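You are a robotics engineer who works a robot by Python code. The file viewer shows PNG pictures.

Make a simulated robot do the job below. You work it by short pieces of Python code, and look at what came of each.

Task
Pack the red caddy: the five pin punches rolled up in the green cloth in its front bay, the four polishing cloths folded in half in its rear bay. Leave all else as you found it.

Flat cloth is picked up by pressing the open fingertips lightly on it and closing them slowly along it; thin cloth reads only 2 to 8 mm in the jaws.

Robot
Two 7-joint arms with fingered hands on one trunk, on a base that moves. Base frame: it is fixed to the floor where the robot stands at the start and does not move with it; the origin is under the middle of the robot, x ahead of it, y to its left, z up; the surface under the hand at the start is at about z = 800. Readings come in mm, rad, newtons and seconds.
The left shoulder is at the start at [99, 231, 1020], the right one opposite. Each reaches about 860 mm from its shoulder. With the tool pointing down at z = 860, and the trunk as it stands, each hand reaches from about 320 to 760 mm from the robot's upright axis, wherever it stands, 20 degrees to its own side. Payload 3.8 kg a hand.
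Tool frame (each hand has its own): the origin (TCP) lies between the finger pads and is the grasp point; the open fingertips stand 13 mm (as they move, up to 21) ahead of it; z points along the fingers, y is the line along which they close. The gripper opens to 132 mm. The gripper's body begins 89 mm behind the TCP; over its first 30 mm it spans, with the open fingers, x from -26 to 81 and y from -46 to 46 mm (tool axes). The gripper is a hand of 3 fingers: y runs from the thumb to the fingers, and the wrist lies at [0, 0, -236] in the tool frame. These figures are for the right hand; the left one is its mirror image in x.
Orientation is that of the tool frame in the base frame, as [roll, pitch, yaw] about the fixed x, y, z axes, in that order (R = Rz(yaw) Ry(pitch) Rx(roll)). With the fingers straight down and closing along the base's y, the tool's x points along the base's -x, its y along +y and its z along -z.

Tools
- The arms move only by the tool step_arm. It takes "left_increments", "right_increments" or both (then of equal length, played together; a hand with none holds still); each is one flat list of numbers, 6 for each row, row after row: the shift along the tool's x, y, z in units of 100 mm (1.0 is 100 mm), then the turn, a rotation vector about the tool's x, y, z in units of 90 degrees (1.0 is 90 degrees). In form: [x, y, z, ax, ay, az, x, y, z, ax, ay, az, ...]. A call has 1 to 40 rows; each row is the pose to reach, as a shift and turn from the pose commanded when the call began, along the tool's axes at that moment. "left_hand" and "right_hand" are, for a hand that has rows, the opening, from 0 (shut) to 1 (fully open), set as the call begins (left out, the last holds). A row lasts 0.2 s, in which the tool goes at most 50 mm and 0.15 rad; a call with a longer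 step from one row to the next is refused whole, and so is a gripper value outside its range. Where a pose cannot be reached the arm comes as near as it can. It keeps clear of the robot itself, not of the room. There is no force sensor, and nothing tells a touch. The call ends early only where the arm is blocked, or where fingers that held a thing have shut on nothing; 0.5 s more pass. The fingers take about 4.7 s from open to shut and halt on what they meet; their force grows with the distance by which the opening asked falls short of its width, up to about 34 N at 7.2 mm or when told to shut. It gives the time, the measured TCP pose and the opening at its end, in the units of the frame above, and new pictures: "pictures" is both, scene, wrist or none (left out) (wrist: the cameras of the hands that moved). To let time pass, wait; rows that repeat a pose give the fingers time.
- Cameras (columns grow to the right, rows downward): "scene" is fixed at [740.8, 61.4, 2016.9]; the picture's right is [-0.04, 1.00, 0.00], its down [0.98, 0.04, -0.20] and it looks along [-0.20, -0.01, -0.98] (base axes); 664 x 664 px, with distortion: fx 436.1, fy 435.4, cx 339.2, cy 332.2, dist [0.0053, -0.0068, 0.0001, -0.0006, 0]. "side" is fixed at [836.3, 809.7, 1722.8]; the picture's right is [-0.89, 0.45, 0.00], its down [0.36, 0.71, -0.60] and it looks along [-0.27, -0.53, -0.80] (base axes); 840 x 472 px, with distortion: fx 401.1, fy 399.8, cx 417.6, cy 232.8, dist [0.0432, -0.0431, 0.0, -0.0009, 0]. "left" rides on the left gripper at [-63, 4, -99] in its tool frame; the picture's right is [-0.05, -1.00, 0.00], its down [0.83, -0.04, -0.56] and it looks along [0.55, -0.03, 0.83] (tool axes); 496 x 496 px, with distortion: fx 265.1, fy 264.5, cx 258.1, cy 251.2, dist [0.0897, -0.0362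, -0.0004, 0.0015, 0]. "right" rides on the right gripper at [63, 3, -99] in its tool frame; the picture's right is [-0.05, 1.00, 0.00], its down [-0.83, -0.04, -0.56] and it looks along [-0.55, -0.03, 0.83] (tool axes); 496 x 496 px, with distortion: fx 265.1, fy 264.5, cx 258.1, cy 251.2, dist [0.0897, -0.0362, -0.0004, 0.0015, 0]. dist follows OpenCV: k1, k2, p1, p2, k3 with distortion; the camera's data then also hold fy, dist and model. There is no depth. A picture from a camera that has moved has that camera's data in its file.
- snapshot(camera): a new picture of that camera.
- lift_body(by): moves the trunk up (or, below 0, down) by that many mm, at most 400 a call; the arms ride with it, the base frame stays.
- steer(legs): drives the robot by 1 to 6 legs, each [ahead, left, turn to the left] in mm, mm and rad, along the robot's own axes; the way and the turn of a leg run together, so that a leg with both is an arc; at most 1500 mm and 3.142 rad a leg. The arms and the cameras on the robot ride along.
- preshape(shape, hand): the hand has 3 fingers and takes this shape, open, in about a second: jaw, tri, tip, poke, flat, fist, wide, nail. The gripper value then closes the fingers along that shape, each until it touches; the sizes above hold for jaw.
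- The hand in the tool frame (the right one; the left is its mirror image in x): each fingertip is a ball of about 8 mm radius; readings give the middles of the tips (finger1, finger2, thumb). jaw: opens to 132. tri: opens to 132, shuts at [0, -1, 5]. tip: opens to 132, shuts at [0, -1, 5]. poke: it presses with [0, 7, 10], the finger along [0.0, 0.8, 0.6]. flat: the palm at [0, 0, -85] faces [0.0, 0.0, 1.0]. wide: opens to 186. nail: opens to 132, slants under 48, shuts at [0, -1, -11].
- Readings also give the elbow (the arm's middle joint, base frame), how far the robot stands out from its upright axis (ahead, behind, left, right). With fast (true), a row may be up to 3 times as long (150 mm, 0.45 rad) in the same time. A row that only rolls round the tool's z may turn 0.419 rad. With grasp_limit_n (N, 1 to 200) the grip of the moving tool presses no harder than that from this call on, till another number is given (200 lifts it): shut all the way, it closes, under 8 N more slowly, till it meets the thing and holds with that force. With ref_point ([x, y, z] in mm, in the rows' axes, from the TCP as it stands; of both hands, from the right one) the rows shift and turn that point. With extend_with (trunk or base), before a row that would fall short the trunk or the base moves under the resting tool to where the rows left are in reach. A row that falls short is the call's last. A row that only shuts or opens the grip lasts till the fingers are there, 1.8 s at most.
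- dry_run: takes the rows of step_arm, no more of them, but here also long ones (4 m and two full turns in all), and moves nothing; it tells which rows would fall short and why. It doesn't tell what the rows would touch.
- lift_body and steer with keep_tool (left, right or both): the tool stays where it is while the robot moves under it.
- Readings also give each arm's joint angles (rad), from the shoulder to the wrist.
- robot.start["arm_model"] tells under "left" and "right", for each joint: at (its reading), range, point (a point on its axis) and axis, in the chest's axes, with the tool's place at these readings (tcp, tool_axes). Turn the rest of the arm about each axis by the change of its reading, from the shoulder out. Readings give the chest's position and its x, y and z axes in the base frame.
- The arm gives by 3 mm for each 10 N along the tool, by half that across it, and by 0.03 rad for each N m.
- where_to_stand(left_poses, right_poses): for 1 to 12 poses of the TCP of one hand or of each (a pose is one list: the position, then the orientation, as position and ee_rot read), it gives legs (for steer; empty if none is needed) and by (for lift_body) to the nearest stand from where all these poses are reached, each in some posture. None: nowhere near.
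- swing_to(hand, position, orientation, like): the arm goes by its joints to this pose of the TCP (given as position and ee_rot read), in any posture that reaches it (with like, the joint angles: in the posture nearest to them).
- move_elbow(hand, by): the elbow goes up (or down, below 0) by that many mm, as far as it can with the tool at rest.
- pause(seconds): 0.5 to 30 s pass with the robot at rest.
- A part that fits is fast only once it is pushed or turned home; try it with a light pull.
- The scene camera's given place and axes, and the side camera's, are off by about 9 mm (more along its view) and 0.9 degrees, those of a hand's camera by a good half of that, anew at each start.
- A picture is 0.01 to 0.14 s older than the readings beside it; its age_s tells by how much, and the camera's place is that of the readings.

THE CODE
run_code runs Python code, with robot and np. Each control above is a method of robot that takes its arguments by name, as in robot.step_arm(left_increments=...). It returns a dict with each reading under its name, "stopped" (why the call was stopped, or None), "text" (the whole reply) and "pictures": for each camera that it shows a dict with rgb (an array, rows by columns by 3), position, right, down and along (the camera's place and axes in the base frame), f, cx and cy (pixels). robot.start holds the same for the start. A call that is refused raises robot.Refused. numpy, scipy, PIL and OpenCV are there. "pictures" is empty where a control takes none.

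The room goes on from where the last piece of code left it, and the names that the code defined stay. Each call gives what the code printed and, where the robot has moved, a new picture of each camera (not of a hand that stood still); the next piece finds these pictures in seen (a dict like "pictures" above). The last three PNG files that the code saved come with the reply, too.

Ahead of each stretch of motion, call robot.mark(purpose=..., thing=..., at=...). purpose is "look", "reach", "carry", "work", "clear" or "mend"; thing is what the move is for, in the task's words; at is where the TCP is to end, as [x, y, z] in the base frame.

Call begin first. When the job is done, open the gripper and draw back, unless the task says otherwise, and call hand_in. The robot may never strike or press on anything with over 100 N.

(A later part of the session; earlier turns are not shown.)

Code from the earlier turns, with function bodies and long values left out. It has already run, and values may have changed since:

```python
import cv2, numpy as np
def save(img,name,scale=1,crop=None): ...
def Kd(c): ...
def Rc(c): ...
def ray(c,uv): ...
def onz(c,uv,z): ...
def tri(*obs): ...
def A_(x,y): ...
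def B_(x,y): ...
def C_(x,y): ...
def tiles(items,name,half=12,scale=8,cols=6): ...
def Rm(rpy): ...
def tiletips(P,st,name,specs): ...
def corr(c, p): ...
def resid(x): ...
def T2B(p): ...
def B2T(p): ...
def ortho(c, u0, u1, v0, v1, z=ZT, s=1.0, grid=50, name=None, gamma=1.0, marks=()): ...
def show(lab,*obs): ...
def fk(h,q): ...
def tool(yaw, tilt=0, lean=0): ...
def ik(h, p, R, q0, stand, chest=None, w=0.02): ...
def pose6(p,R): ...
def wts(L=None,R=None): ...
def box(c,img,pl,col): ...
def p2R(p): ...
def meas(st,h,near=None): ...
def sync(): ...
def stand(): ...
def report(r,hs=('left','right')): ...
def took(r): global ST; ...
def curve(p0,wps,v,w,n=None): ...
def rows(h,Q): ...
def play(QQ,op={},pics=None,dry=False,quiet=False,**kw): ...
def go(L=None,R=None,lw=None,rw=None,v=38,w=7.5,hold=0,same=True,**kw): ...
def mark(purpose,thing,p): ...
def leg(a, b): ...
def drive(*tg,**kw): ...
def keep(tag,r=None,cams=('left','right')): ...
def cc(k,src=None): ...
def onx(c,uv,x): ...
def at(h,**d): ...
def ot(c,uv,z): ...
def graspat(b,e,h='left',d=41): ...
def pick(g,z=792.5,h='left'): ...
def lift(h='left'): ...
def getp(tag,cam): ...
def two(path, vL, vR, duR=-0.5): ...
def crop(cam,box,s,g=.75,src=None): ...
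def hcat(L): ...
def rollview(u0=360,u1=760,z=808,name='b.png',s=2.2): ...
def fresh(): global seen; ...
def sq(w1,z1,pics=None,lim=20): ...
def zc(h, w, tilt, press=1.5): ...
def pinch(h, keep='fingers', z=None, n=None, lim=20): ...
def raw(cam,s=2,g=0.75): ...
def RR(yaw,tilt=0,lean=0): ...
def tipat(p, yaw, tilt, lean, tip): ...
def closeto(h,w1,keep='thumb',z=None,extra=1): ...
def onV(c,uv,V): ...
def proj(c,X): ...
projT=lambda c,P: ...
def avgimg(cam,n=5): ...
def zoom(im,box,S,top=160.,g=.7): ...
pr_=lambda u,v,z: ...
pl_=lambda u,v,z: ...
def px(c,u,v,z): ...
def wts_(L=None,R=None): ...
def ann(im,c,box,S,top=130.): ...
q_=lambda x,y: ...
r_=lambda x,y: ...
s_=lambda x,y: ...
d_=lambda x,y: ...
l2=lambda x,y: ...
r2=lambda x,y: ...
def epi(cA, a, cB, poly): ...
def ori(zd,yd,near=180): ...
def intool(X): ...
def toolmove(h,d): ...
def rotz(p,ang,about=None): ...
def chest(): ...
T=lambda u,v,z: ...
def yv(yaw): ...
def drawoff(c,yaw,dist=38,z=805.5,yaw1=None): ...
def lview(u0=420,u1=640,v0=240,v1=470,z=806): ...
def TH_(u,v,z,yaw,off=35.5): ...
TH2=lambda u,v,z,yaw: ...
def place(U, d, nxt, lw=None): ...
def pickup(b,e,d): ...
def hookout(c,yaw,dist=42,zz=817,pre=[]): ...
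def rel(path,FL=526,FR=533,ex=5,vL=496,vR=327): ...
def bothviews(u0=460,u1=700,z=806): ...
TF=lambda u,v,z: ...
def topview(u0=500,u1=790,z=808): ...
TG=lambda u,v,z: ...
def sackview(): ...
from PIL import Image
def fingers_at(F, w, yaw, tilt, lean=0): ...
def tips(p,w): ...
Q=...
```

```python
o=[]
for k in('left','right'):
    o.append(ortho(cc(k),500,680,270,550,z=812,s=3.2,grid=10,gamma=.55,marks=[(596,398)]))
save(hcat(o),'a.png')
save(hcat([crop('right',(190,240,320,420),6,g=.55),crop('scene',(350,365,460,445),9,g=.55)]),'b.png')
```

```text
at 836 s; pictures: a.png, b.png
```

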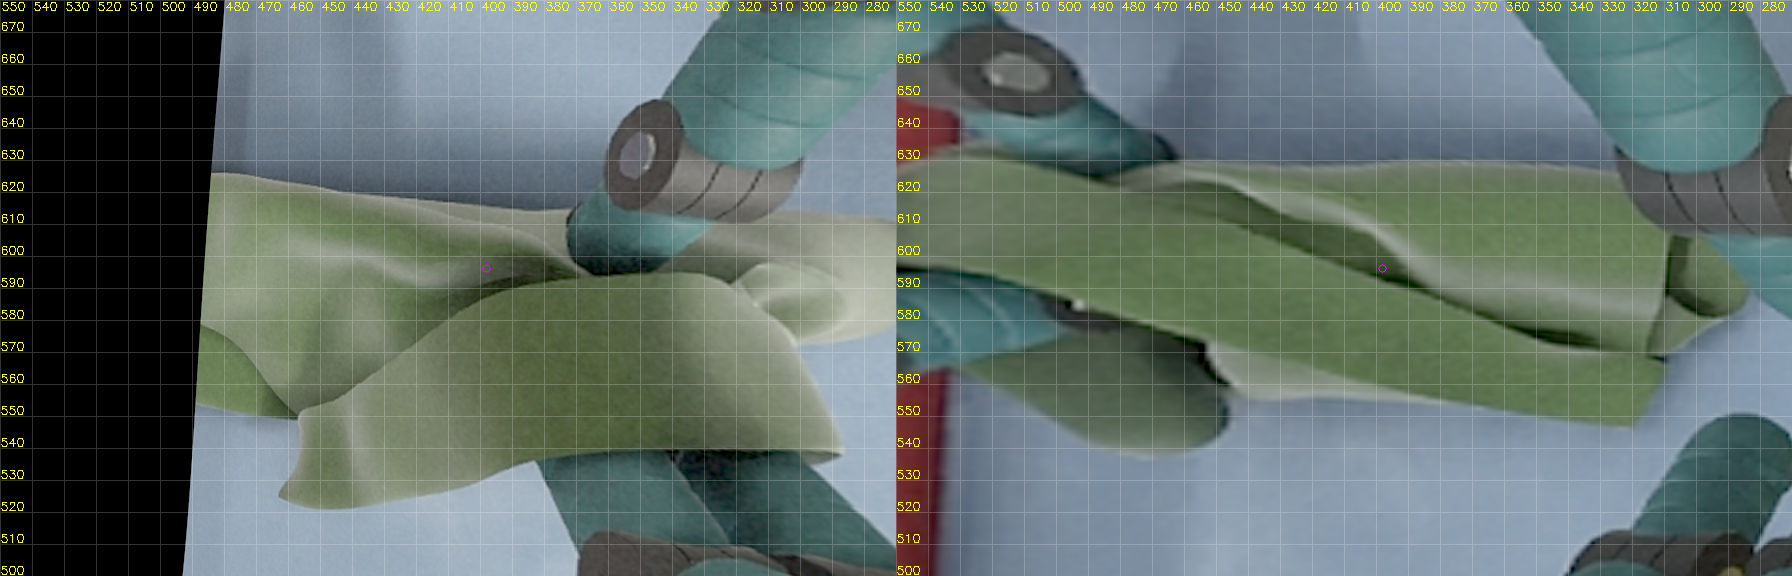

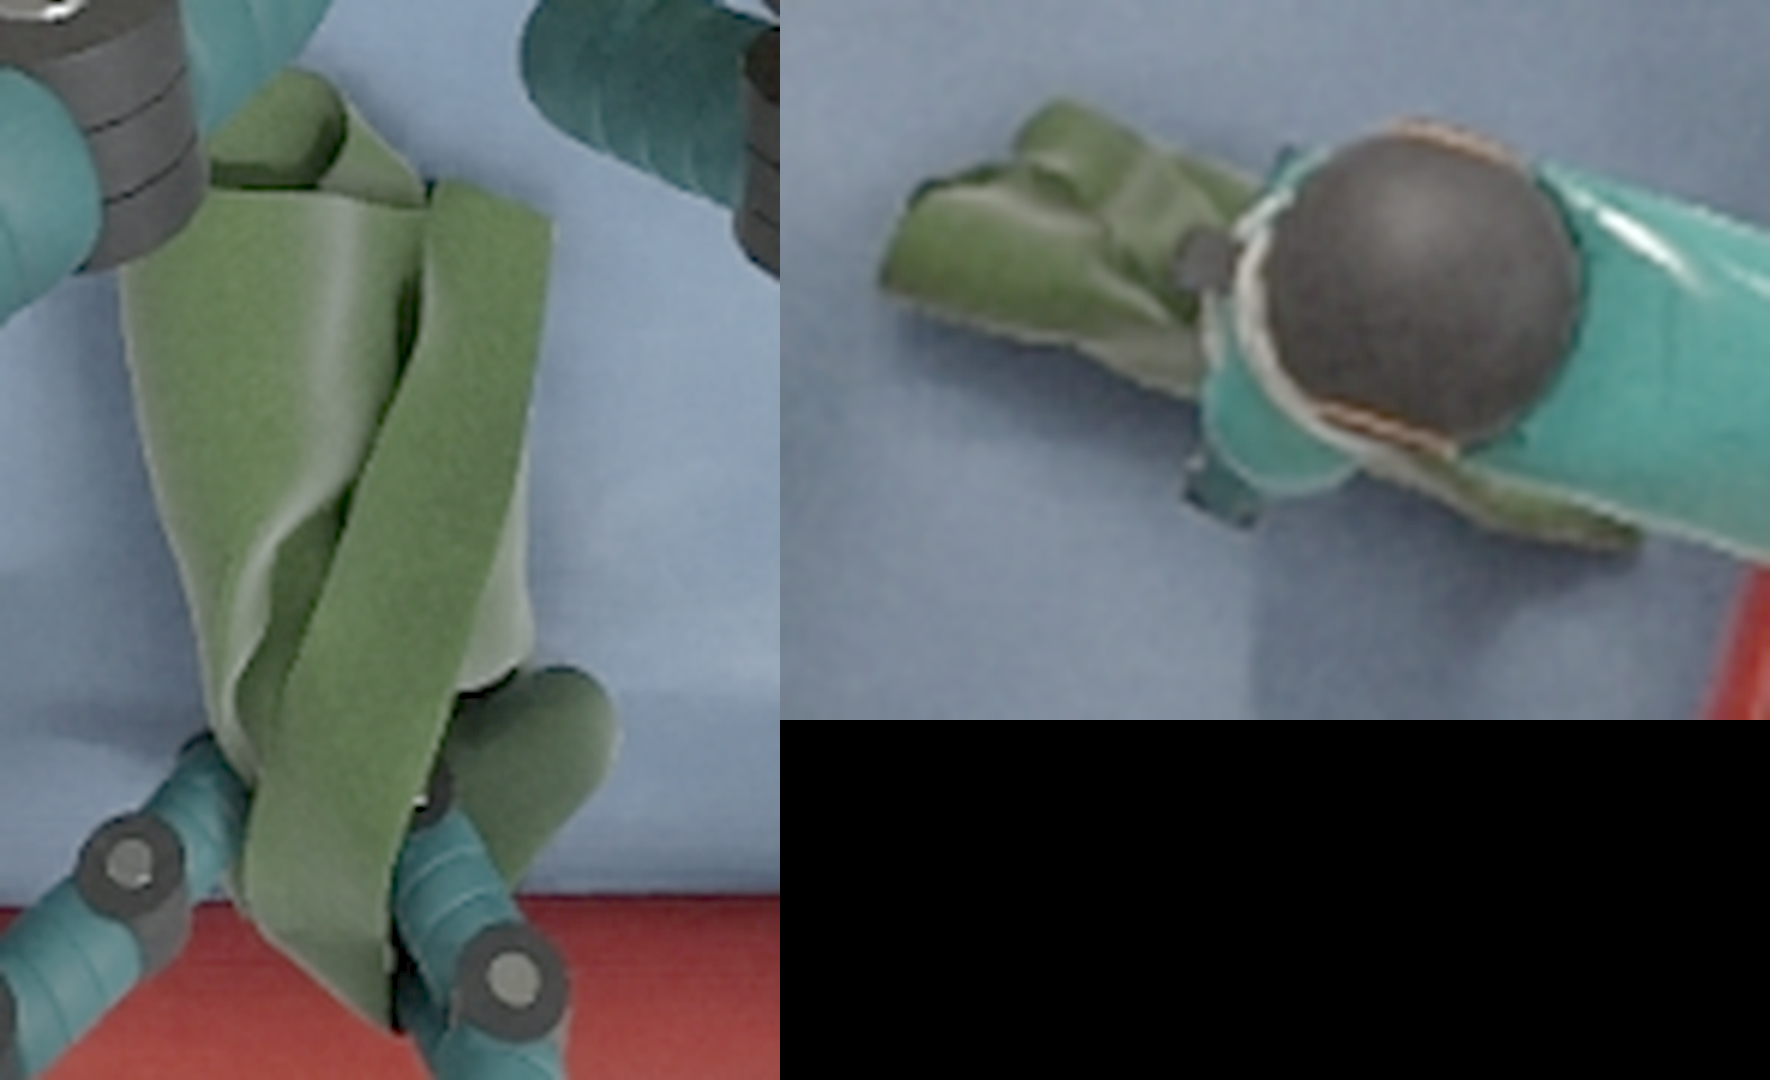

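```python
R1=[470,262,890,150,0,8]
go(R=[R1],dry=True)
mark('look','green cloth with the pin punches',R1)
go(R=[R1],v=45,w=8)
fresh()
save(hcat([crop('left',(0,0,496,460),2,g=.7),crop('right',(100,150,450,496),2.7,g=.55)]),'a.png')
```

```text
6 rows: every row is in reach
right fingertips at the last pose, as now bent (base frame): [[505.0, 129.0, 885.0], [522.0, 145.0, 888.0], [535.0, 115.0, 885.0]]
t 838.1 stopped None
  right [469.8 262.5 890.  149.8   0.    8.1] off [-0.2  0.5  0.  -0.2  0.   0.1] w 15.8 tips [[11.6, 15.5, 5.4], [-12.0, 14.5, 5.2], [0.3, -15.1, 3.7]]
at 838 s; pictures: scene, right, side, a.png
```

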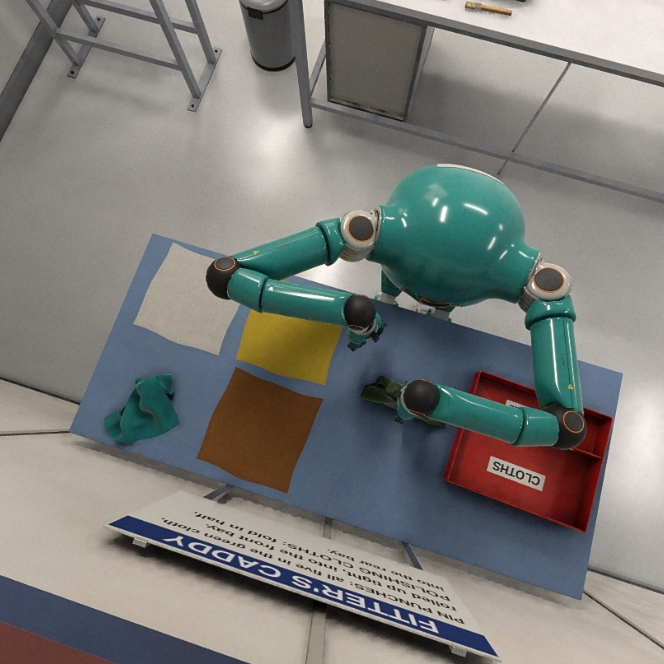

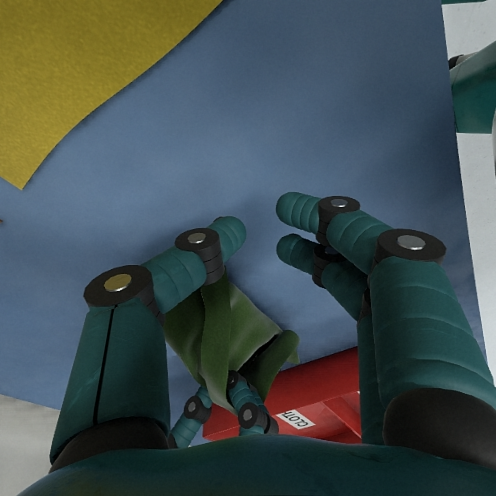

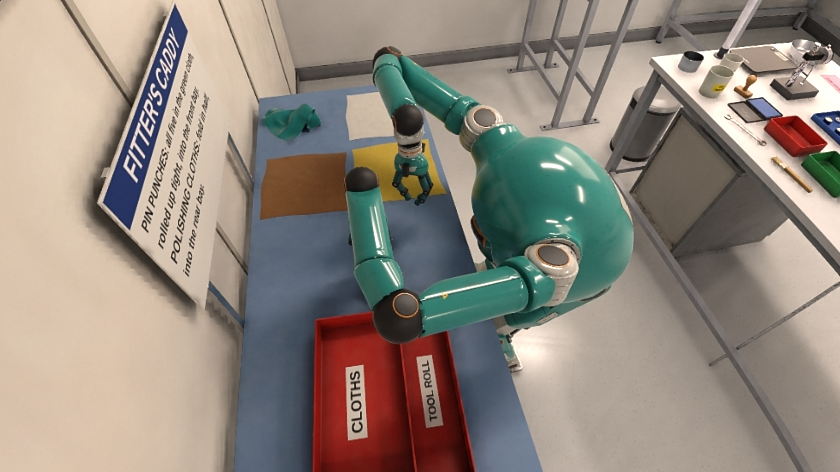

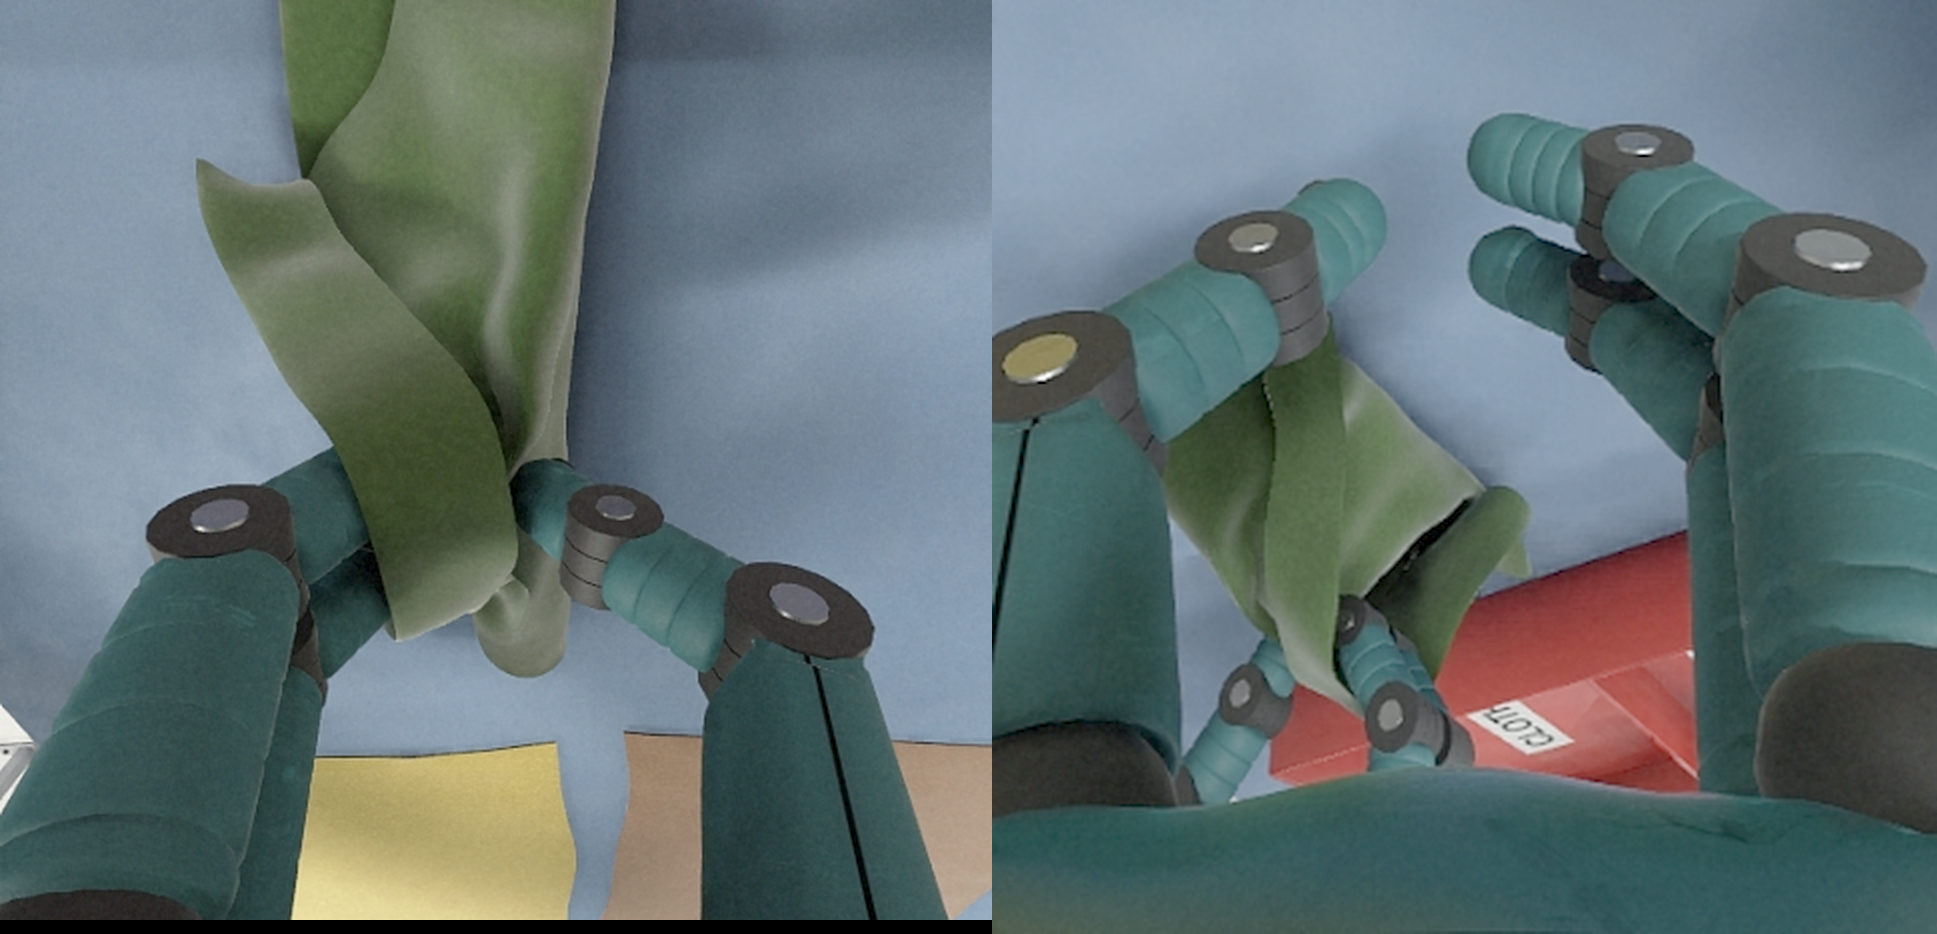

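```python
im=avgimg('right',4)
a=Image.fromarray((255*(im/255)**.5).astype(np.uint8)).crop((155,260,315,440)).rotate(180).resize((1120,1260),Image.LANCZOS)
a.save('a.png')
c=cc('right')
for P in [(596,398,869),(556,400,812),(556,440,812),(556,360,812),(556,480,812),(580,400,840)]:
    p=proj(c,T2B(np.array([[P[0]+8,P[1],P[2]]],float)))[0]; print(P,np.round(p,1),'->',np.round(((315-p[0])*7,(440-p[1])*7)))
```

```text
(596, 398, 869) [216.5 380.8] -> [690. 414.]
(556, 400, 812) [249.4 315.2] -> [459. 873.]
(556, 440, 812) [268.5 331.6] -> [325. 759.]
(556, 360, 812) [227.1 296.2] -> [ 615. 1006.]
(556, 480, 812) [285.1 345.9] -> [209. 659.]
(580, 400, 840) [231.5 347.1] -> [585. 650.]
at 838 s; pictures: a.png
```

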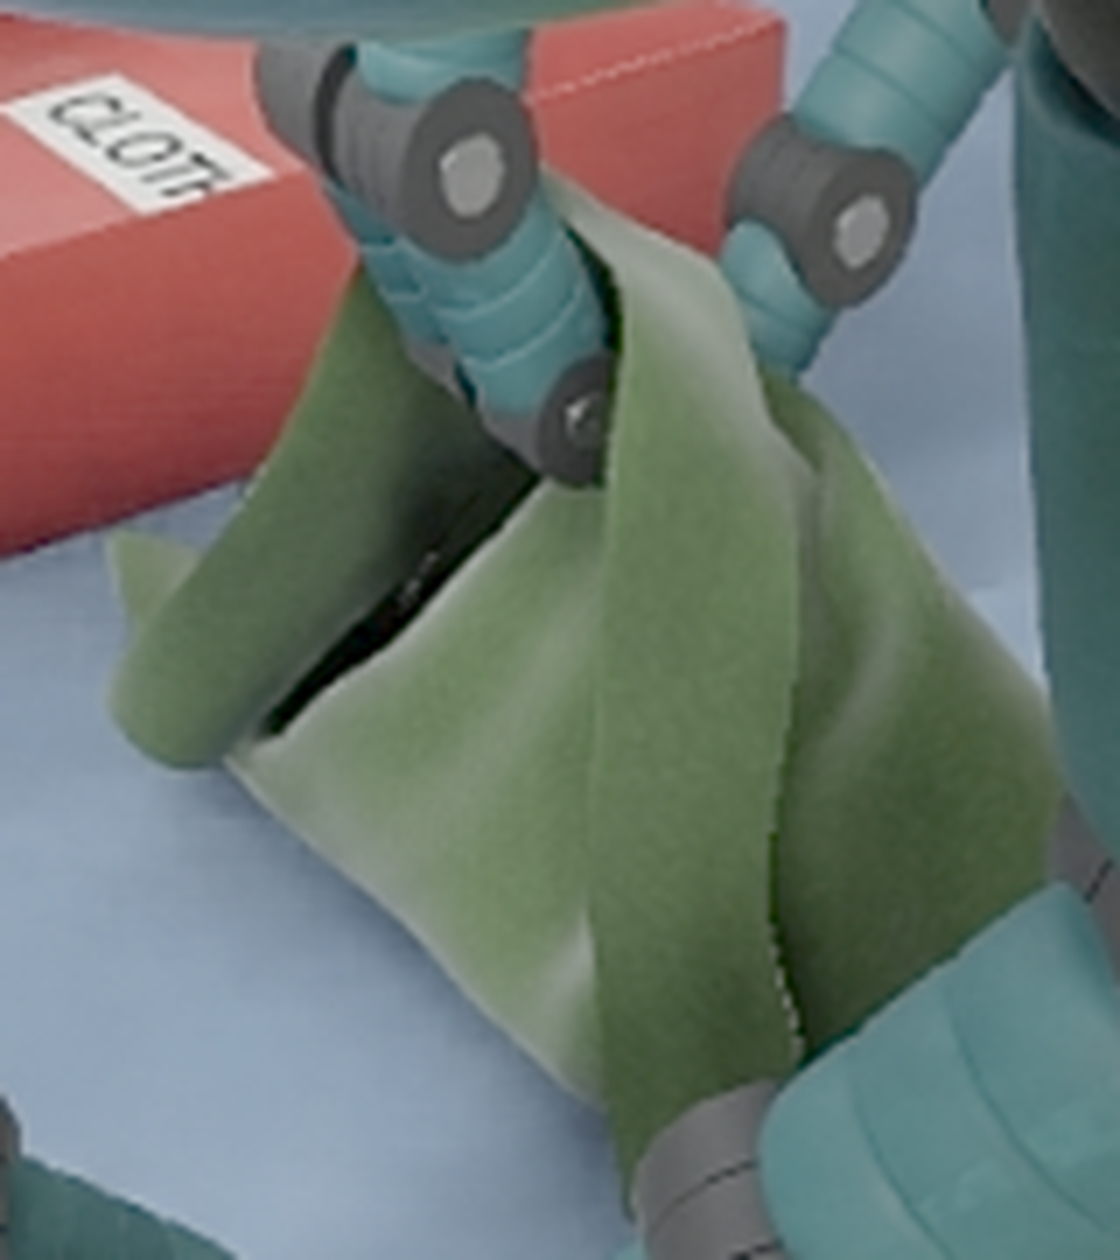

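```python
c2=dict(cc('right')); c2['rgb']=im.astype(np.uint8)
o=ortho(c2,500,700,320,560,z=812,s=4.5,grid=10,gamma=.5,marks=[(557,438),(560,446),(565,452),(572,456)])
save(o,'a.png')
# earlier camera place
pe=np.array([560.36,199.87,930]); ce=pe+RR(178.05,0,-.23)@np.array([63,3,-99.]); print('earlier cam',ce,'now',B2T(c2['position']))
for (u,v) in [(557,438),(560,446),(565,452),(572,456)]:
    out=[]
    for z in (812,820,830,840,850):
        X=ce+(np.array([u,v,812.])-ce)*(z-ce[2])/(812-ce[2]); p=proj(c2,T2B(X[None]))[0]
        out.append((z,tuple(np.round(X[:2]).astype(int)),int((315-p[0])*7),int((440-p[1])*7)))
    print(out)
```

```text
earlier cam [ 555.21801421  137.40648211 1029.25154364] now [437.39291262 195.2821627  986.95608121]
[(812, (np.int64(557), np.int64(438)), 295, 779), (820, (np.int64(557), np.int64(427)), 324, 767), (830, (np.int64(557), np.int64(413)), 364, 749), (840, (np.int64(557), np.int64(399)), 409, 730), (850, (np.int64(557), np.int64(385)), 459, 708)]
[(812, (np.int64(560), np.int64(446)), 286, 751), (820, (np.int64(560), np.int64(435)), 315, 739), (830, (np.int64(560), np.int64(420)), 354, 721), (840, (np.int64(559), np.int64(406)), 398, 702), (850, (np.int64(559), np.int64(392)), 447, 680)]
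[(812, (np.int64(565), np.int64(452)), 293, 725), (820, (np.int64(565), np.int64(440)), 322, 712), (830, (np.int64(564), np.int64(426)), 360, 695), (840, (np.int64(564), np.int64(411)), 403, 676), (850, (np.int64(563), np.int64(397)), 452, 654)]
[(812, (np.int64(572), np.int64(456)), 316, 700), (820, (np.int64(571), np.int64(444)), 344, 688), (830, (np.int64(571), np.int64(430)), 382, 671), (840, (np.int64(570), np.int64(415)), 425, 652), (850, (np.int64(569), np.int64(400)), 473, 630)]
at 838 s; pictures: a.png
```

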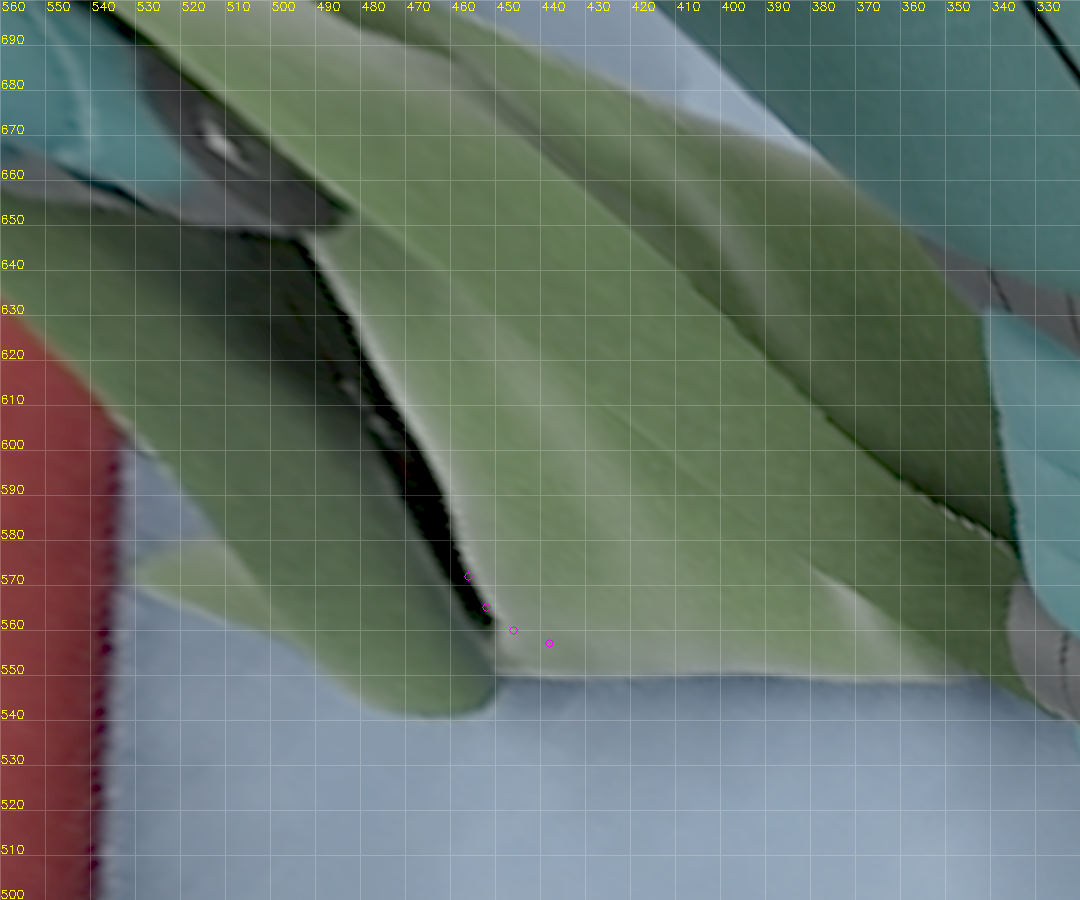

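```python
def frontview(box=(155,260,335,450),s=5,nm='a.png'):
    fresh()
    b=crop('right',box,s,g=.5)[::-1,::-1]
    save(hcat([crop('left',(60,0,440,440),b.shape[0]/440,g=.65),b]),nm)
mark('carry','green cloth with the pin punches',(592,398,896))
try: r=go(L=[at('left',u=592,z=896)],v=9,grasp_limit_n=40)
except RuntimeError as e: print(e)
frontview()
```

```text
t 839.7 stopped None
  left [592.5 398.2 895.6 173.1   0.1  -0.1] off [ 0.5  0.2 -0.4  0.1  0.1 -0.1] w 10.8 tips [[-11.7, 4.5, 2.6], [13.1, 6.6, 2.7], [0.7, -8.6, -0.2]]
at 841 s; pictures: scene, left, side, a.png
```

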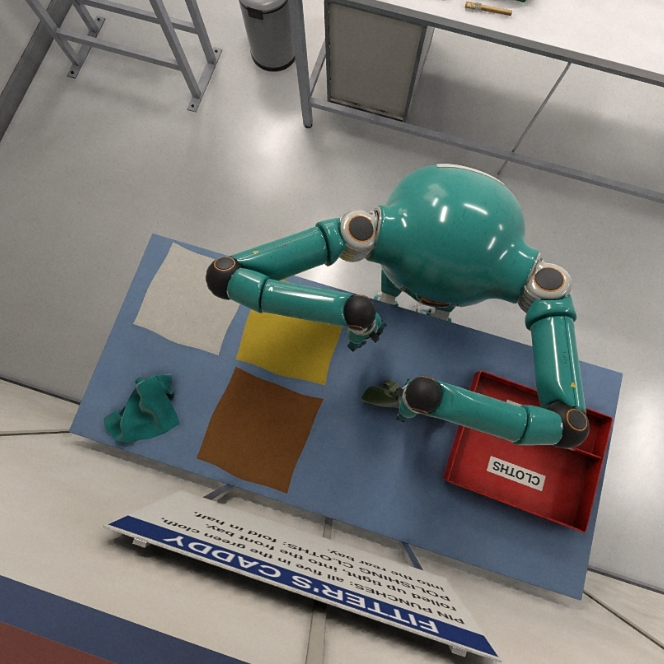

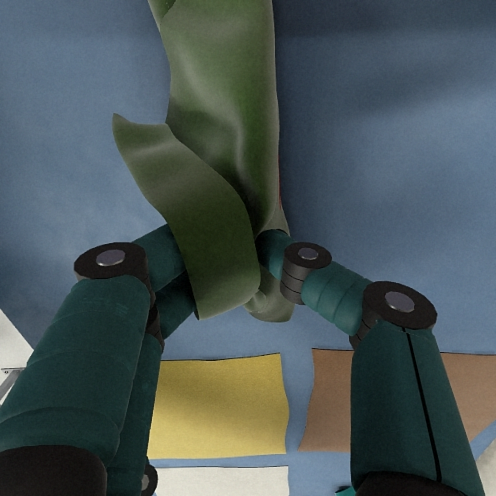

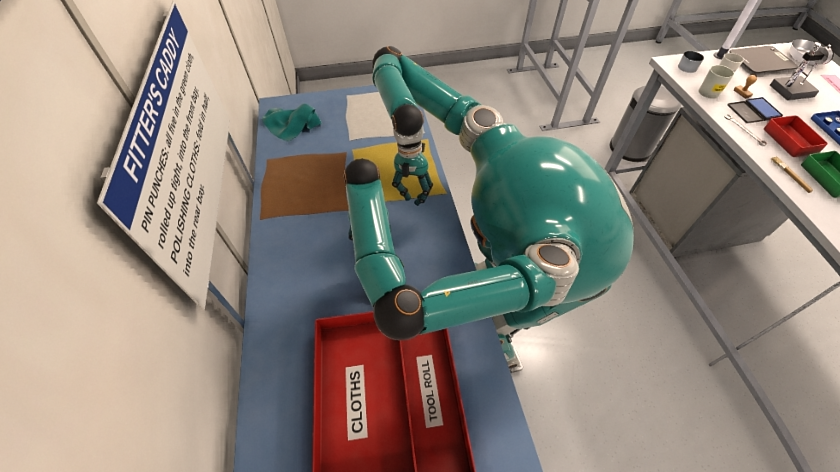

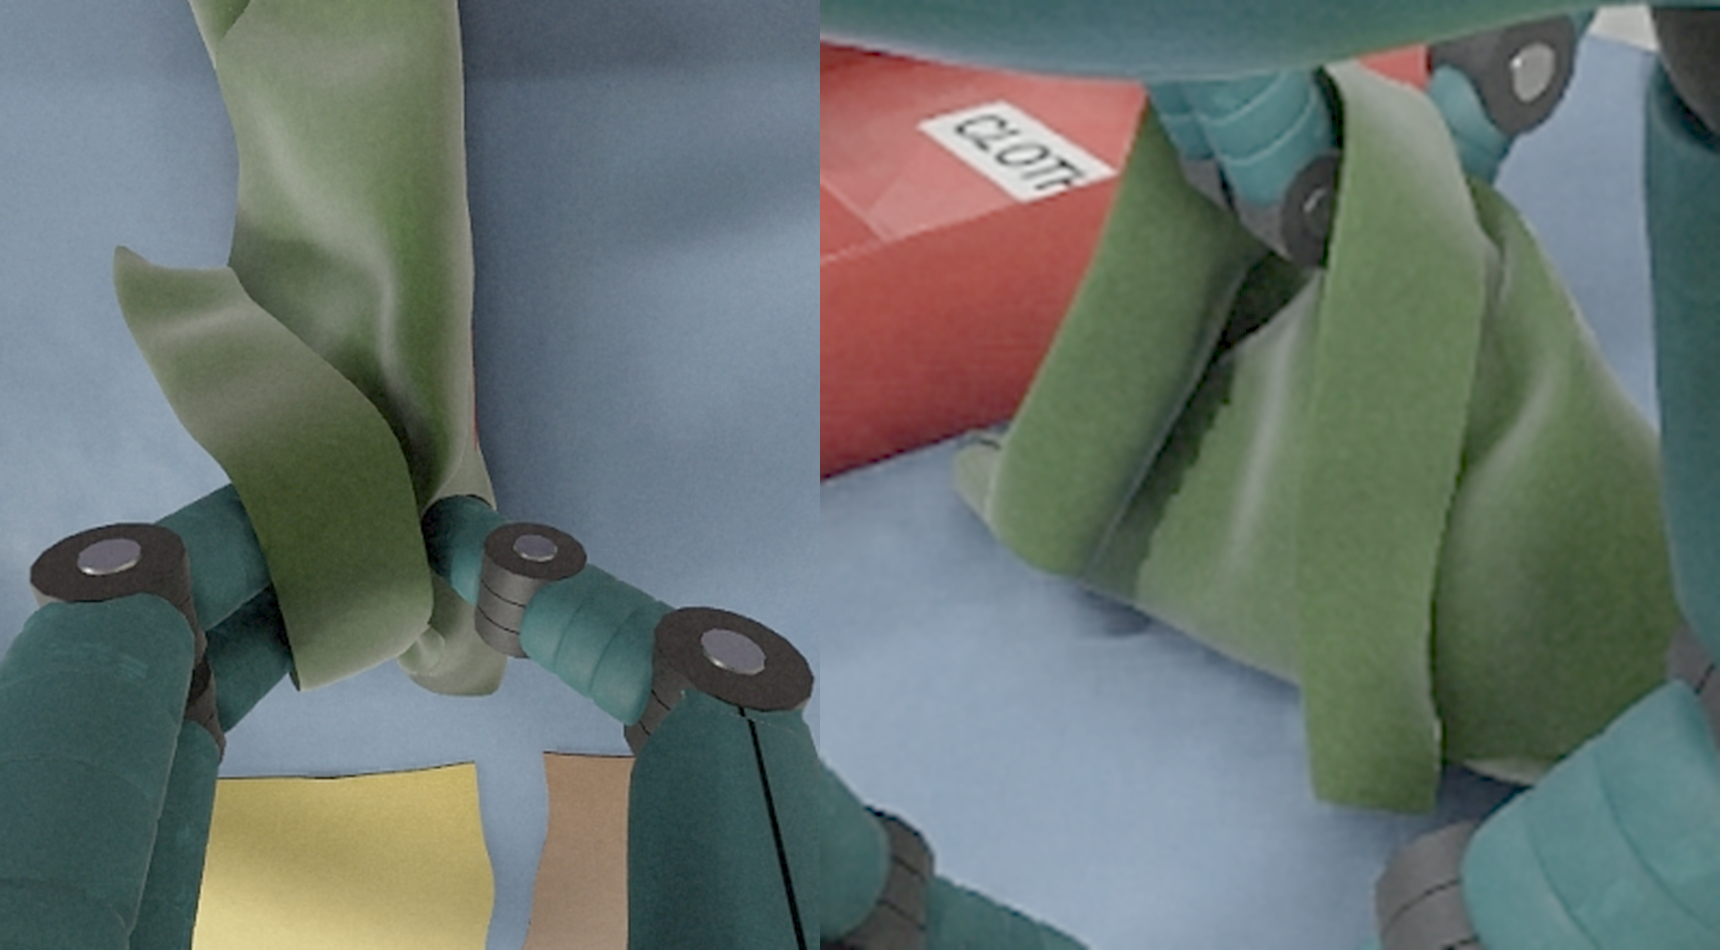

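```python
old=seen
fresh()
save(hcat([crop('left',(230,110,330,260),6,g=.6,src=old),crop('left',(230,110,330,260),6,g=.6),crop('right',(175,270,325,420),6,g=.5)[::-1,::-1]]),'a.png')
c=cc('right')
for P in [(600,398,891),(585,400,812),(585,400,800),(585,440,800),(585,360,800),(600,400,798)]:
    p=proj(c,T2B(np.array([P],float)))[0]; print(P,'->',np.round((1200+(325-p[0])*6,(420-p[1])*6)))
```

```text
(600, 398, 891) -> [1836.   86.]
(585, 400, 812) -> [1747.  584.]
(585, 400, 800) -> [1748.  638.]
(585, 440, 800) -> [1632.  544.]
(585, 360, 800) -> [1882.  746.]
(600, 400, 798) -> [1811.  616.]
at 844 s; pictures: none, as the robot has not moved
```

```python
import os; print(os.getcwd(), os.path.getmtime('a.png'))
save(hcat([crop('left',(230,110,330,260),5,g=.6,src=old),crop('left',(230,110,330,260),5,g=.6),crop('right',(175,270,325,420),5,g=.5)[::-1,::-1]]),'b.png')
```

```text
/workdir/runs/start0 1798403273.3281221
at 844 s; pictures: b.png
```

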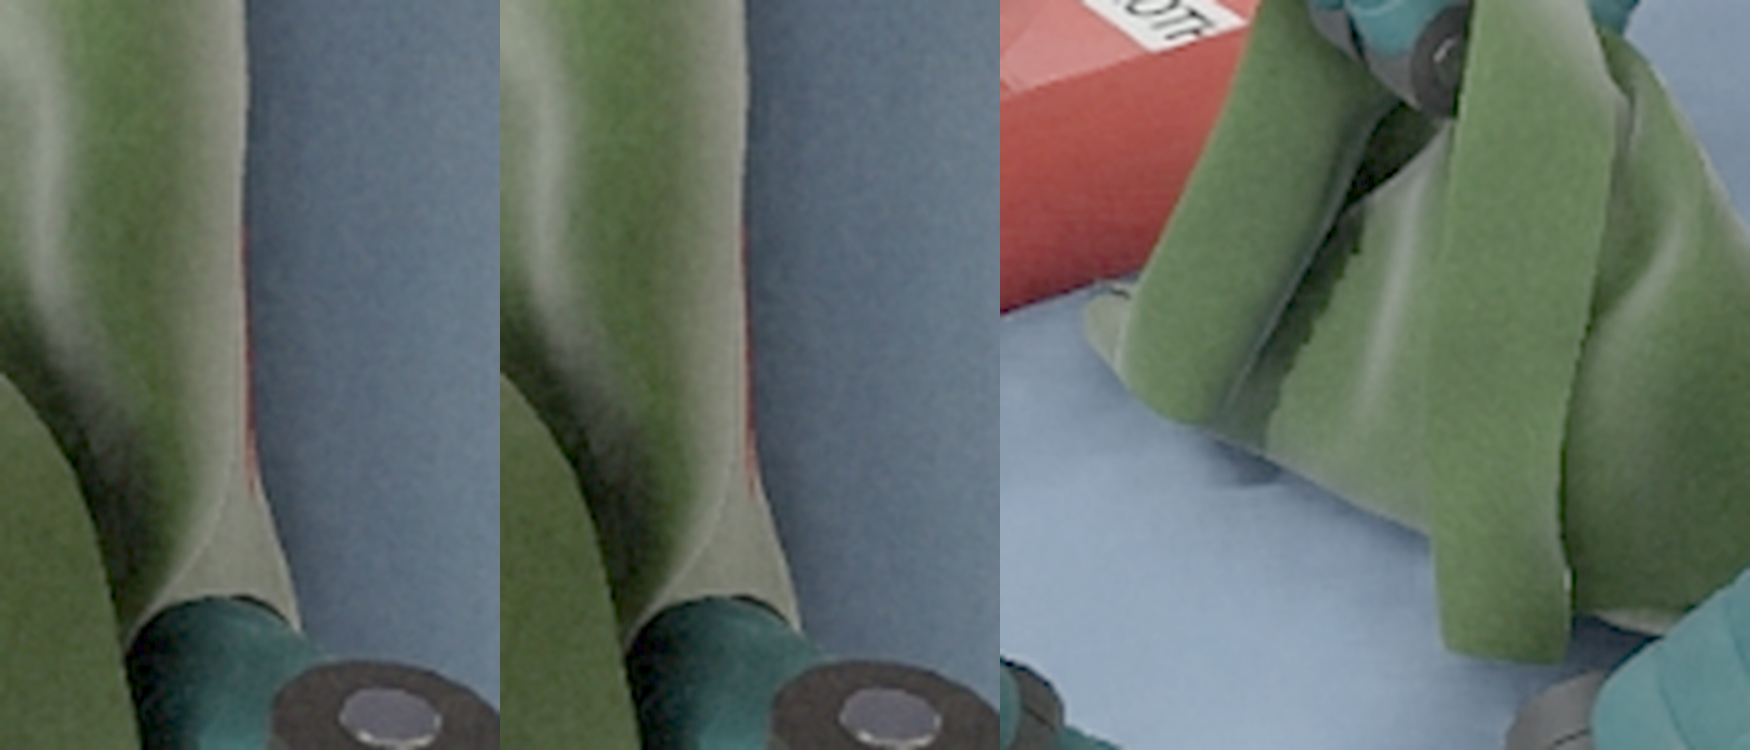

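```python
mark('carry','green cloth with the pin punches',(588,398,916))
try: r=go(L=[at('left',u=588,z=916,yaw=175)],v=10,grasp_limit_n=40)
except RuntimeError as e: print(e)
frontview(s=4.6)
```

```text
t 846.0 stopped None
  left [588.6 397.9 916.3 174.8   0.2   0. ] off [ 0.6 -0.1  0.3 -0.2  0.2  0. ] w 6.5 tips [[-11.6, 2.1, 2.1], [12.1, 3.6, 2.6], [-0.3, -7.2, 0.2]]
at 847 s; pictures: scene, left, side, a.png
```

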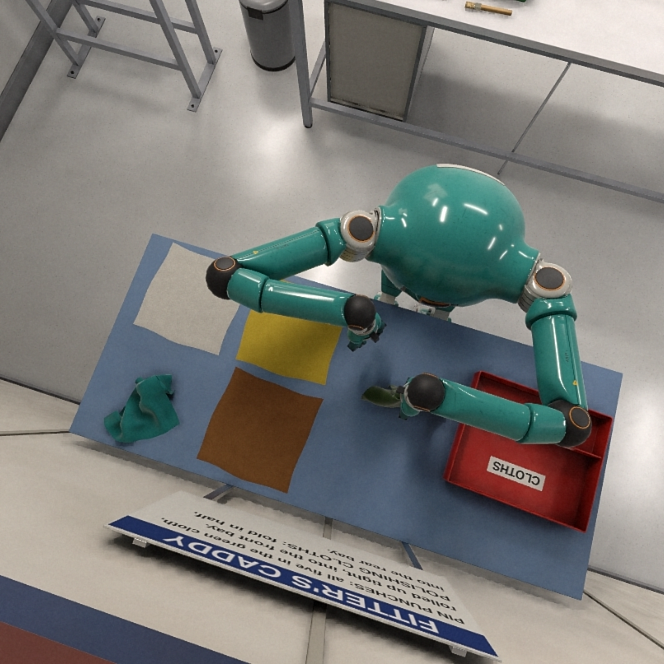

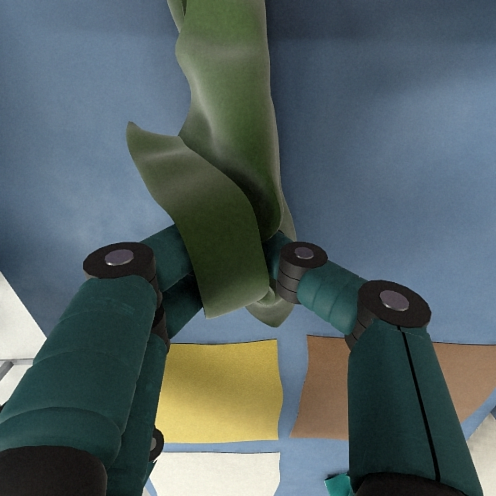

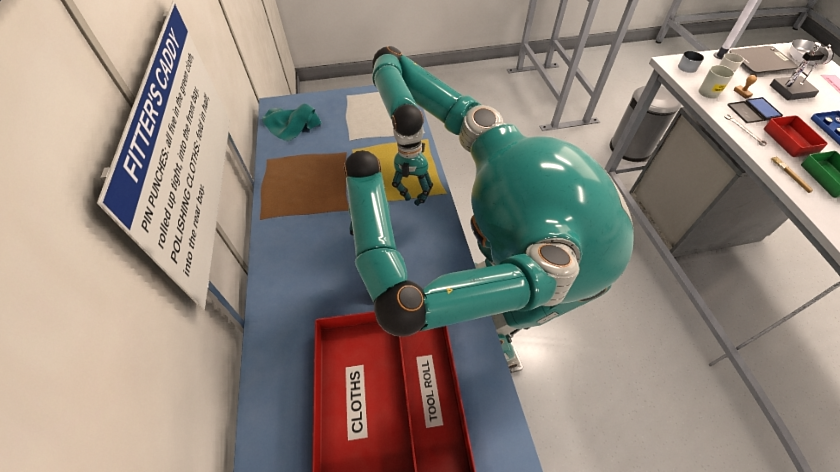

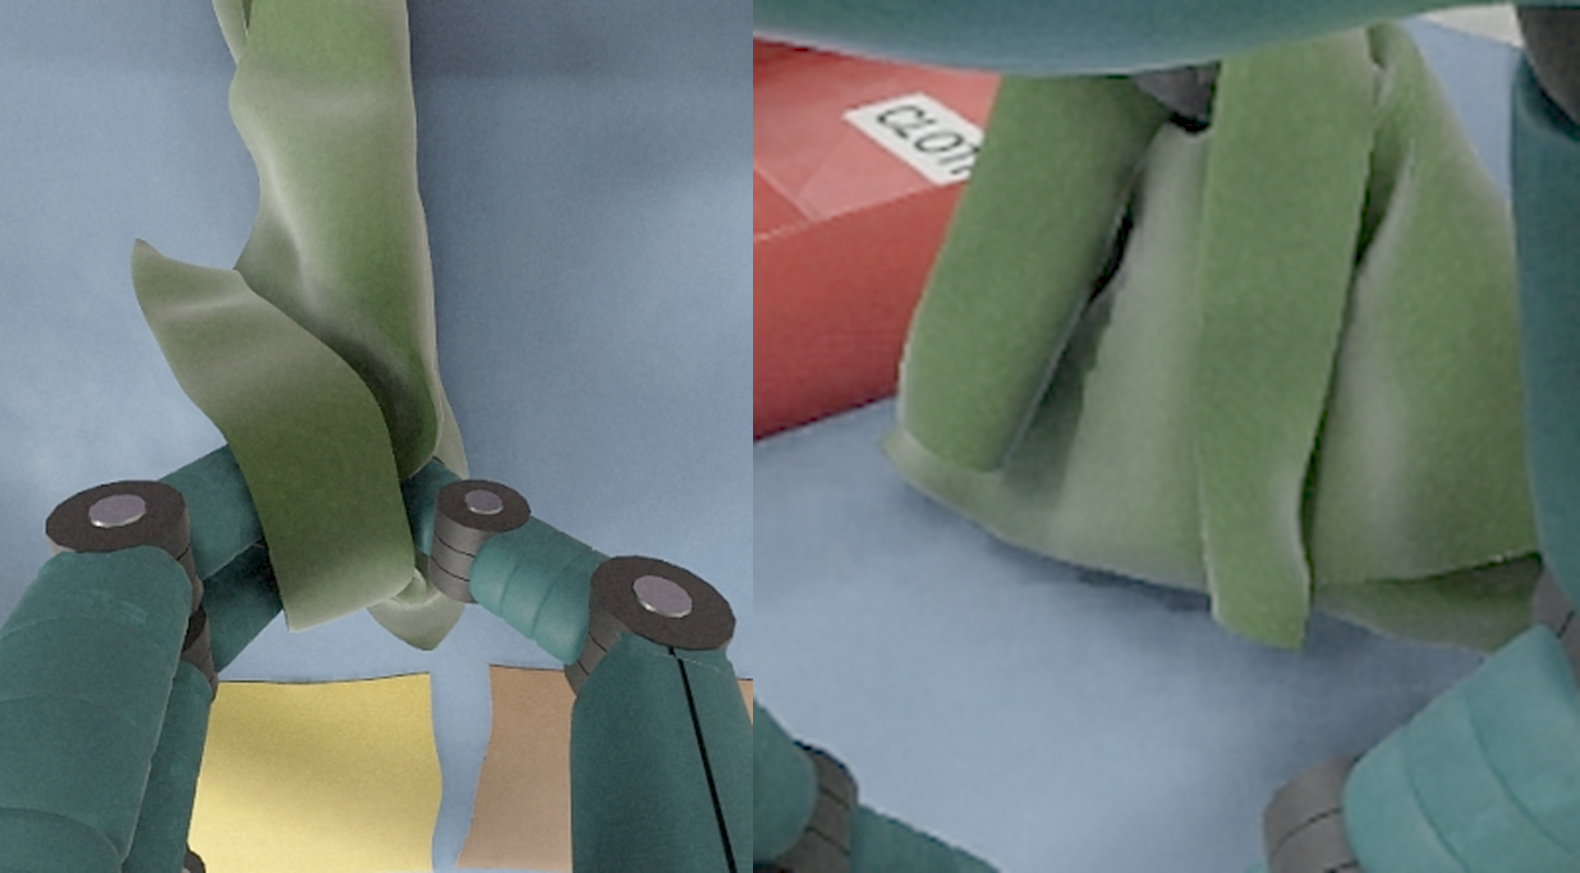

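```python
old=seen
fresh()
box=(165,285,325,430)
save(hcat([crop('right',box,5.5,g=.5,src=old)[::-1,::-1],crop('right',box,5.5,g=.5)[::-1,::-1]]),'b.png')
save(hcat([crop('left',(100,0,340,340),3,g=.6,src=old),crop('left',(100,0,340,340),3,g=.6)]),'a.png')
```

```text
at 851 s; pictures: b.png, a.png
```

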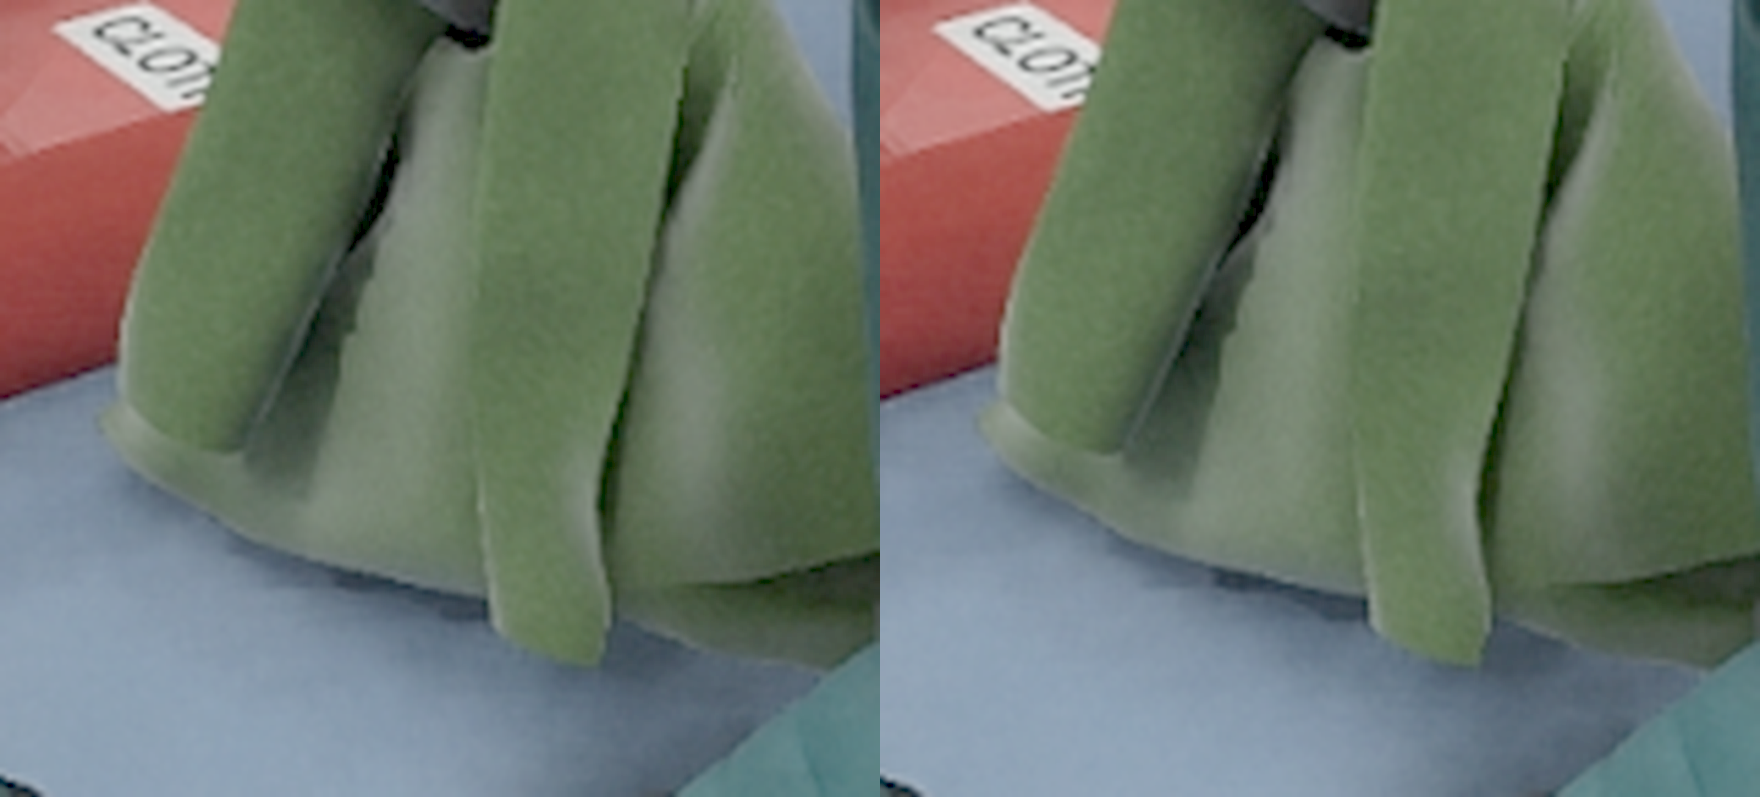

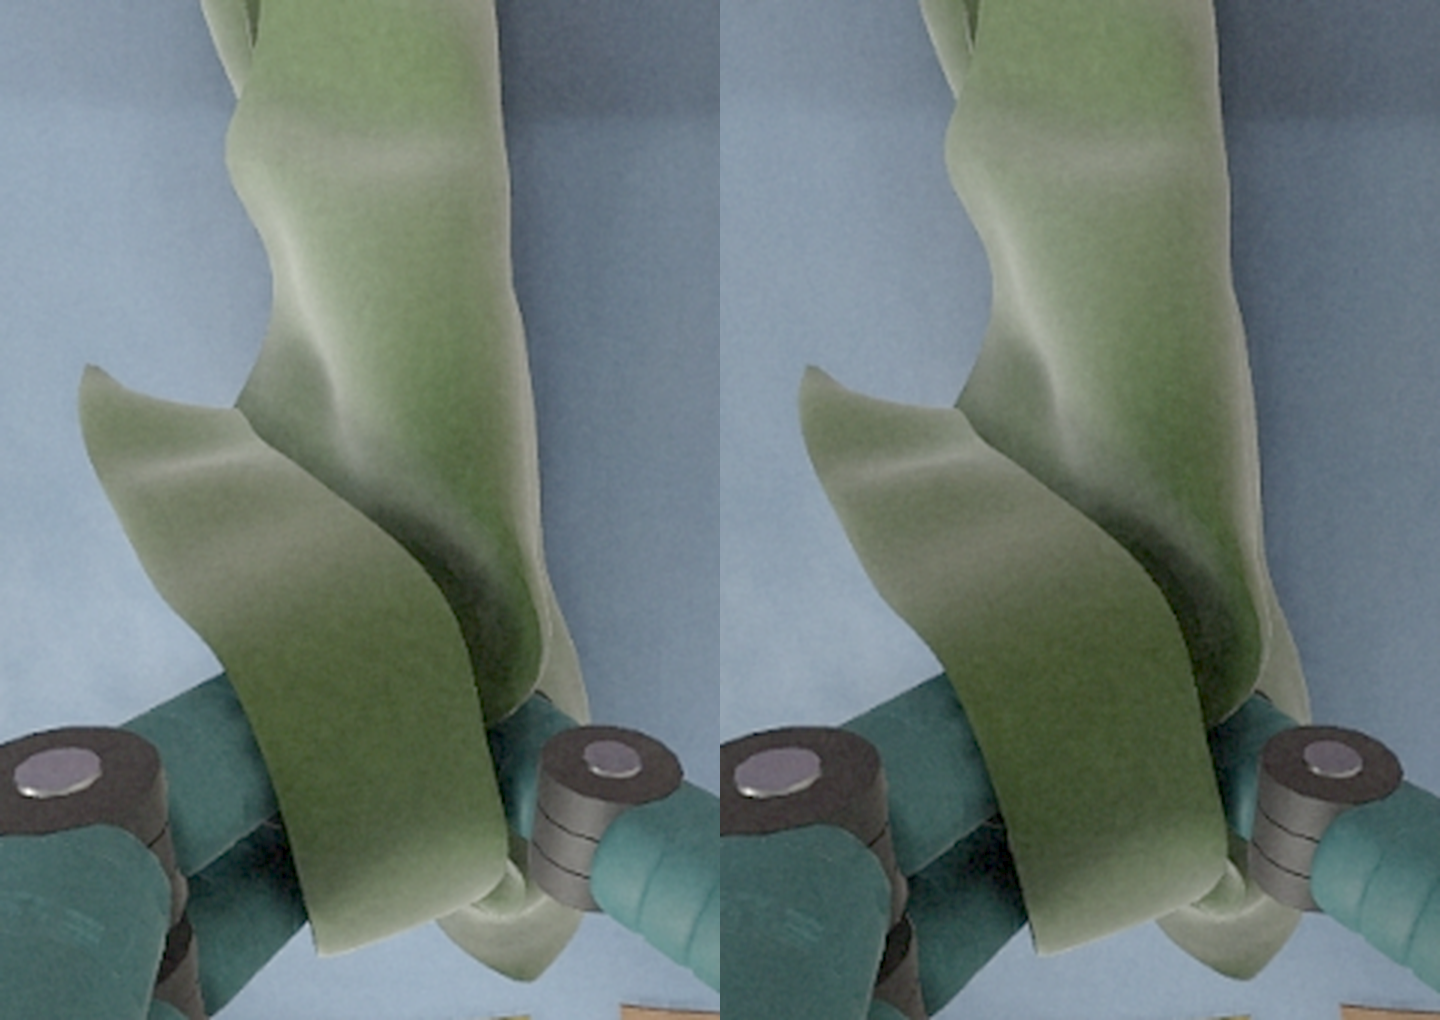

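```python
old=seen
mark('carry','green cloth with the pin punches',(588,398,941))
try: r=go(L=[at('left',z=941)],v=9,grasp_limit_n=40)
except RuntimeError as e: print(e)
fresh()
save(hcat([crop('right',box,5.5,g=.5,src=old)[::-1,::-1],crop('right',box,5.5,g=.5)[::-1,::-1]]),'b.png')
save(hcat([crop('left',(100,0,340,340),3,g=.6,src=old),crop('left',(100,0,340,340),3,g=.6)]),'a.png')
```

```text
t 852.4 stopped None
  left [587.5 397.2 941.2 174.8   0.2   0. ] off [-0.5 -0.8  0.2 -0.2  0.2  0. ] w 5.9 tips [[-11.6, 2.1, 2.1], [12.1, 3.6, 2.6], [-0.1, -7.7, 0.8]]
at 853 s; pictures: scene, left, side, b.png, a.png
```

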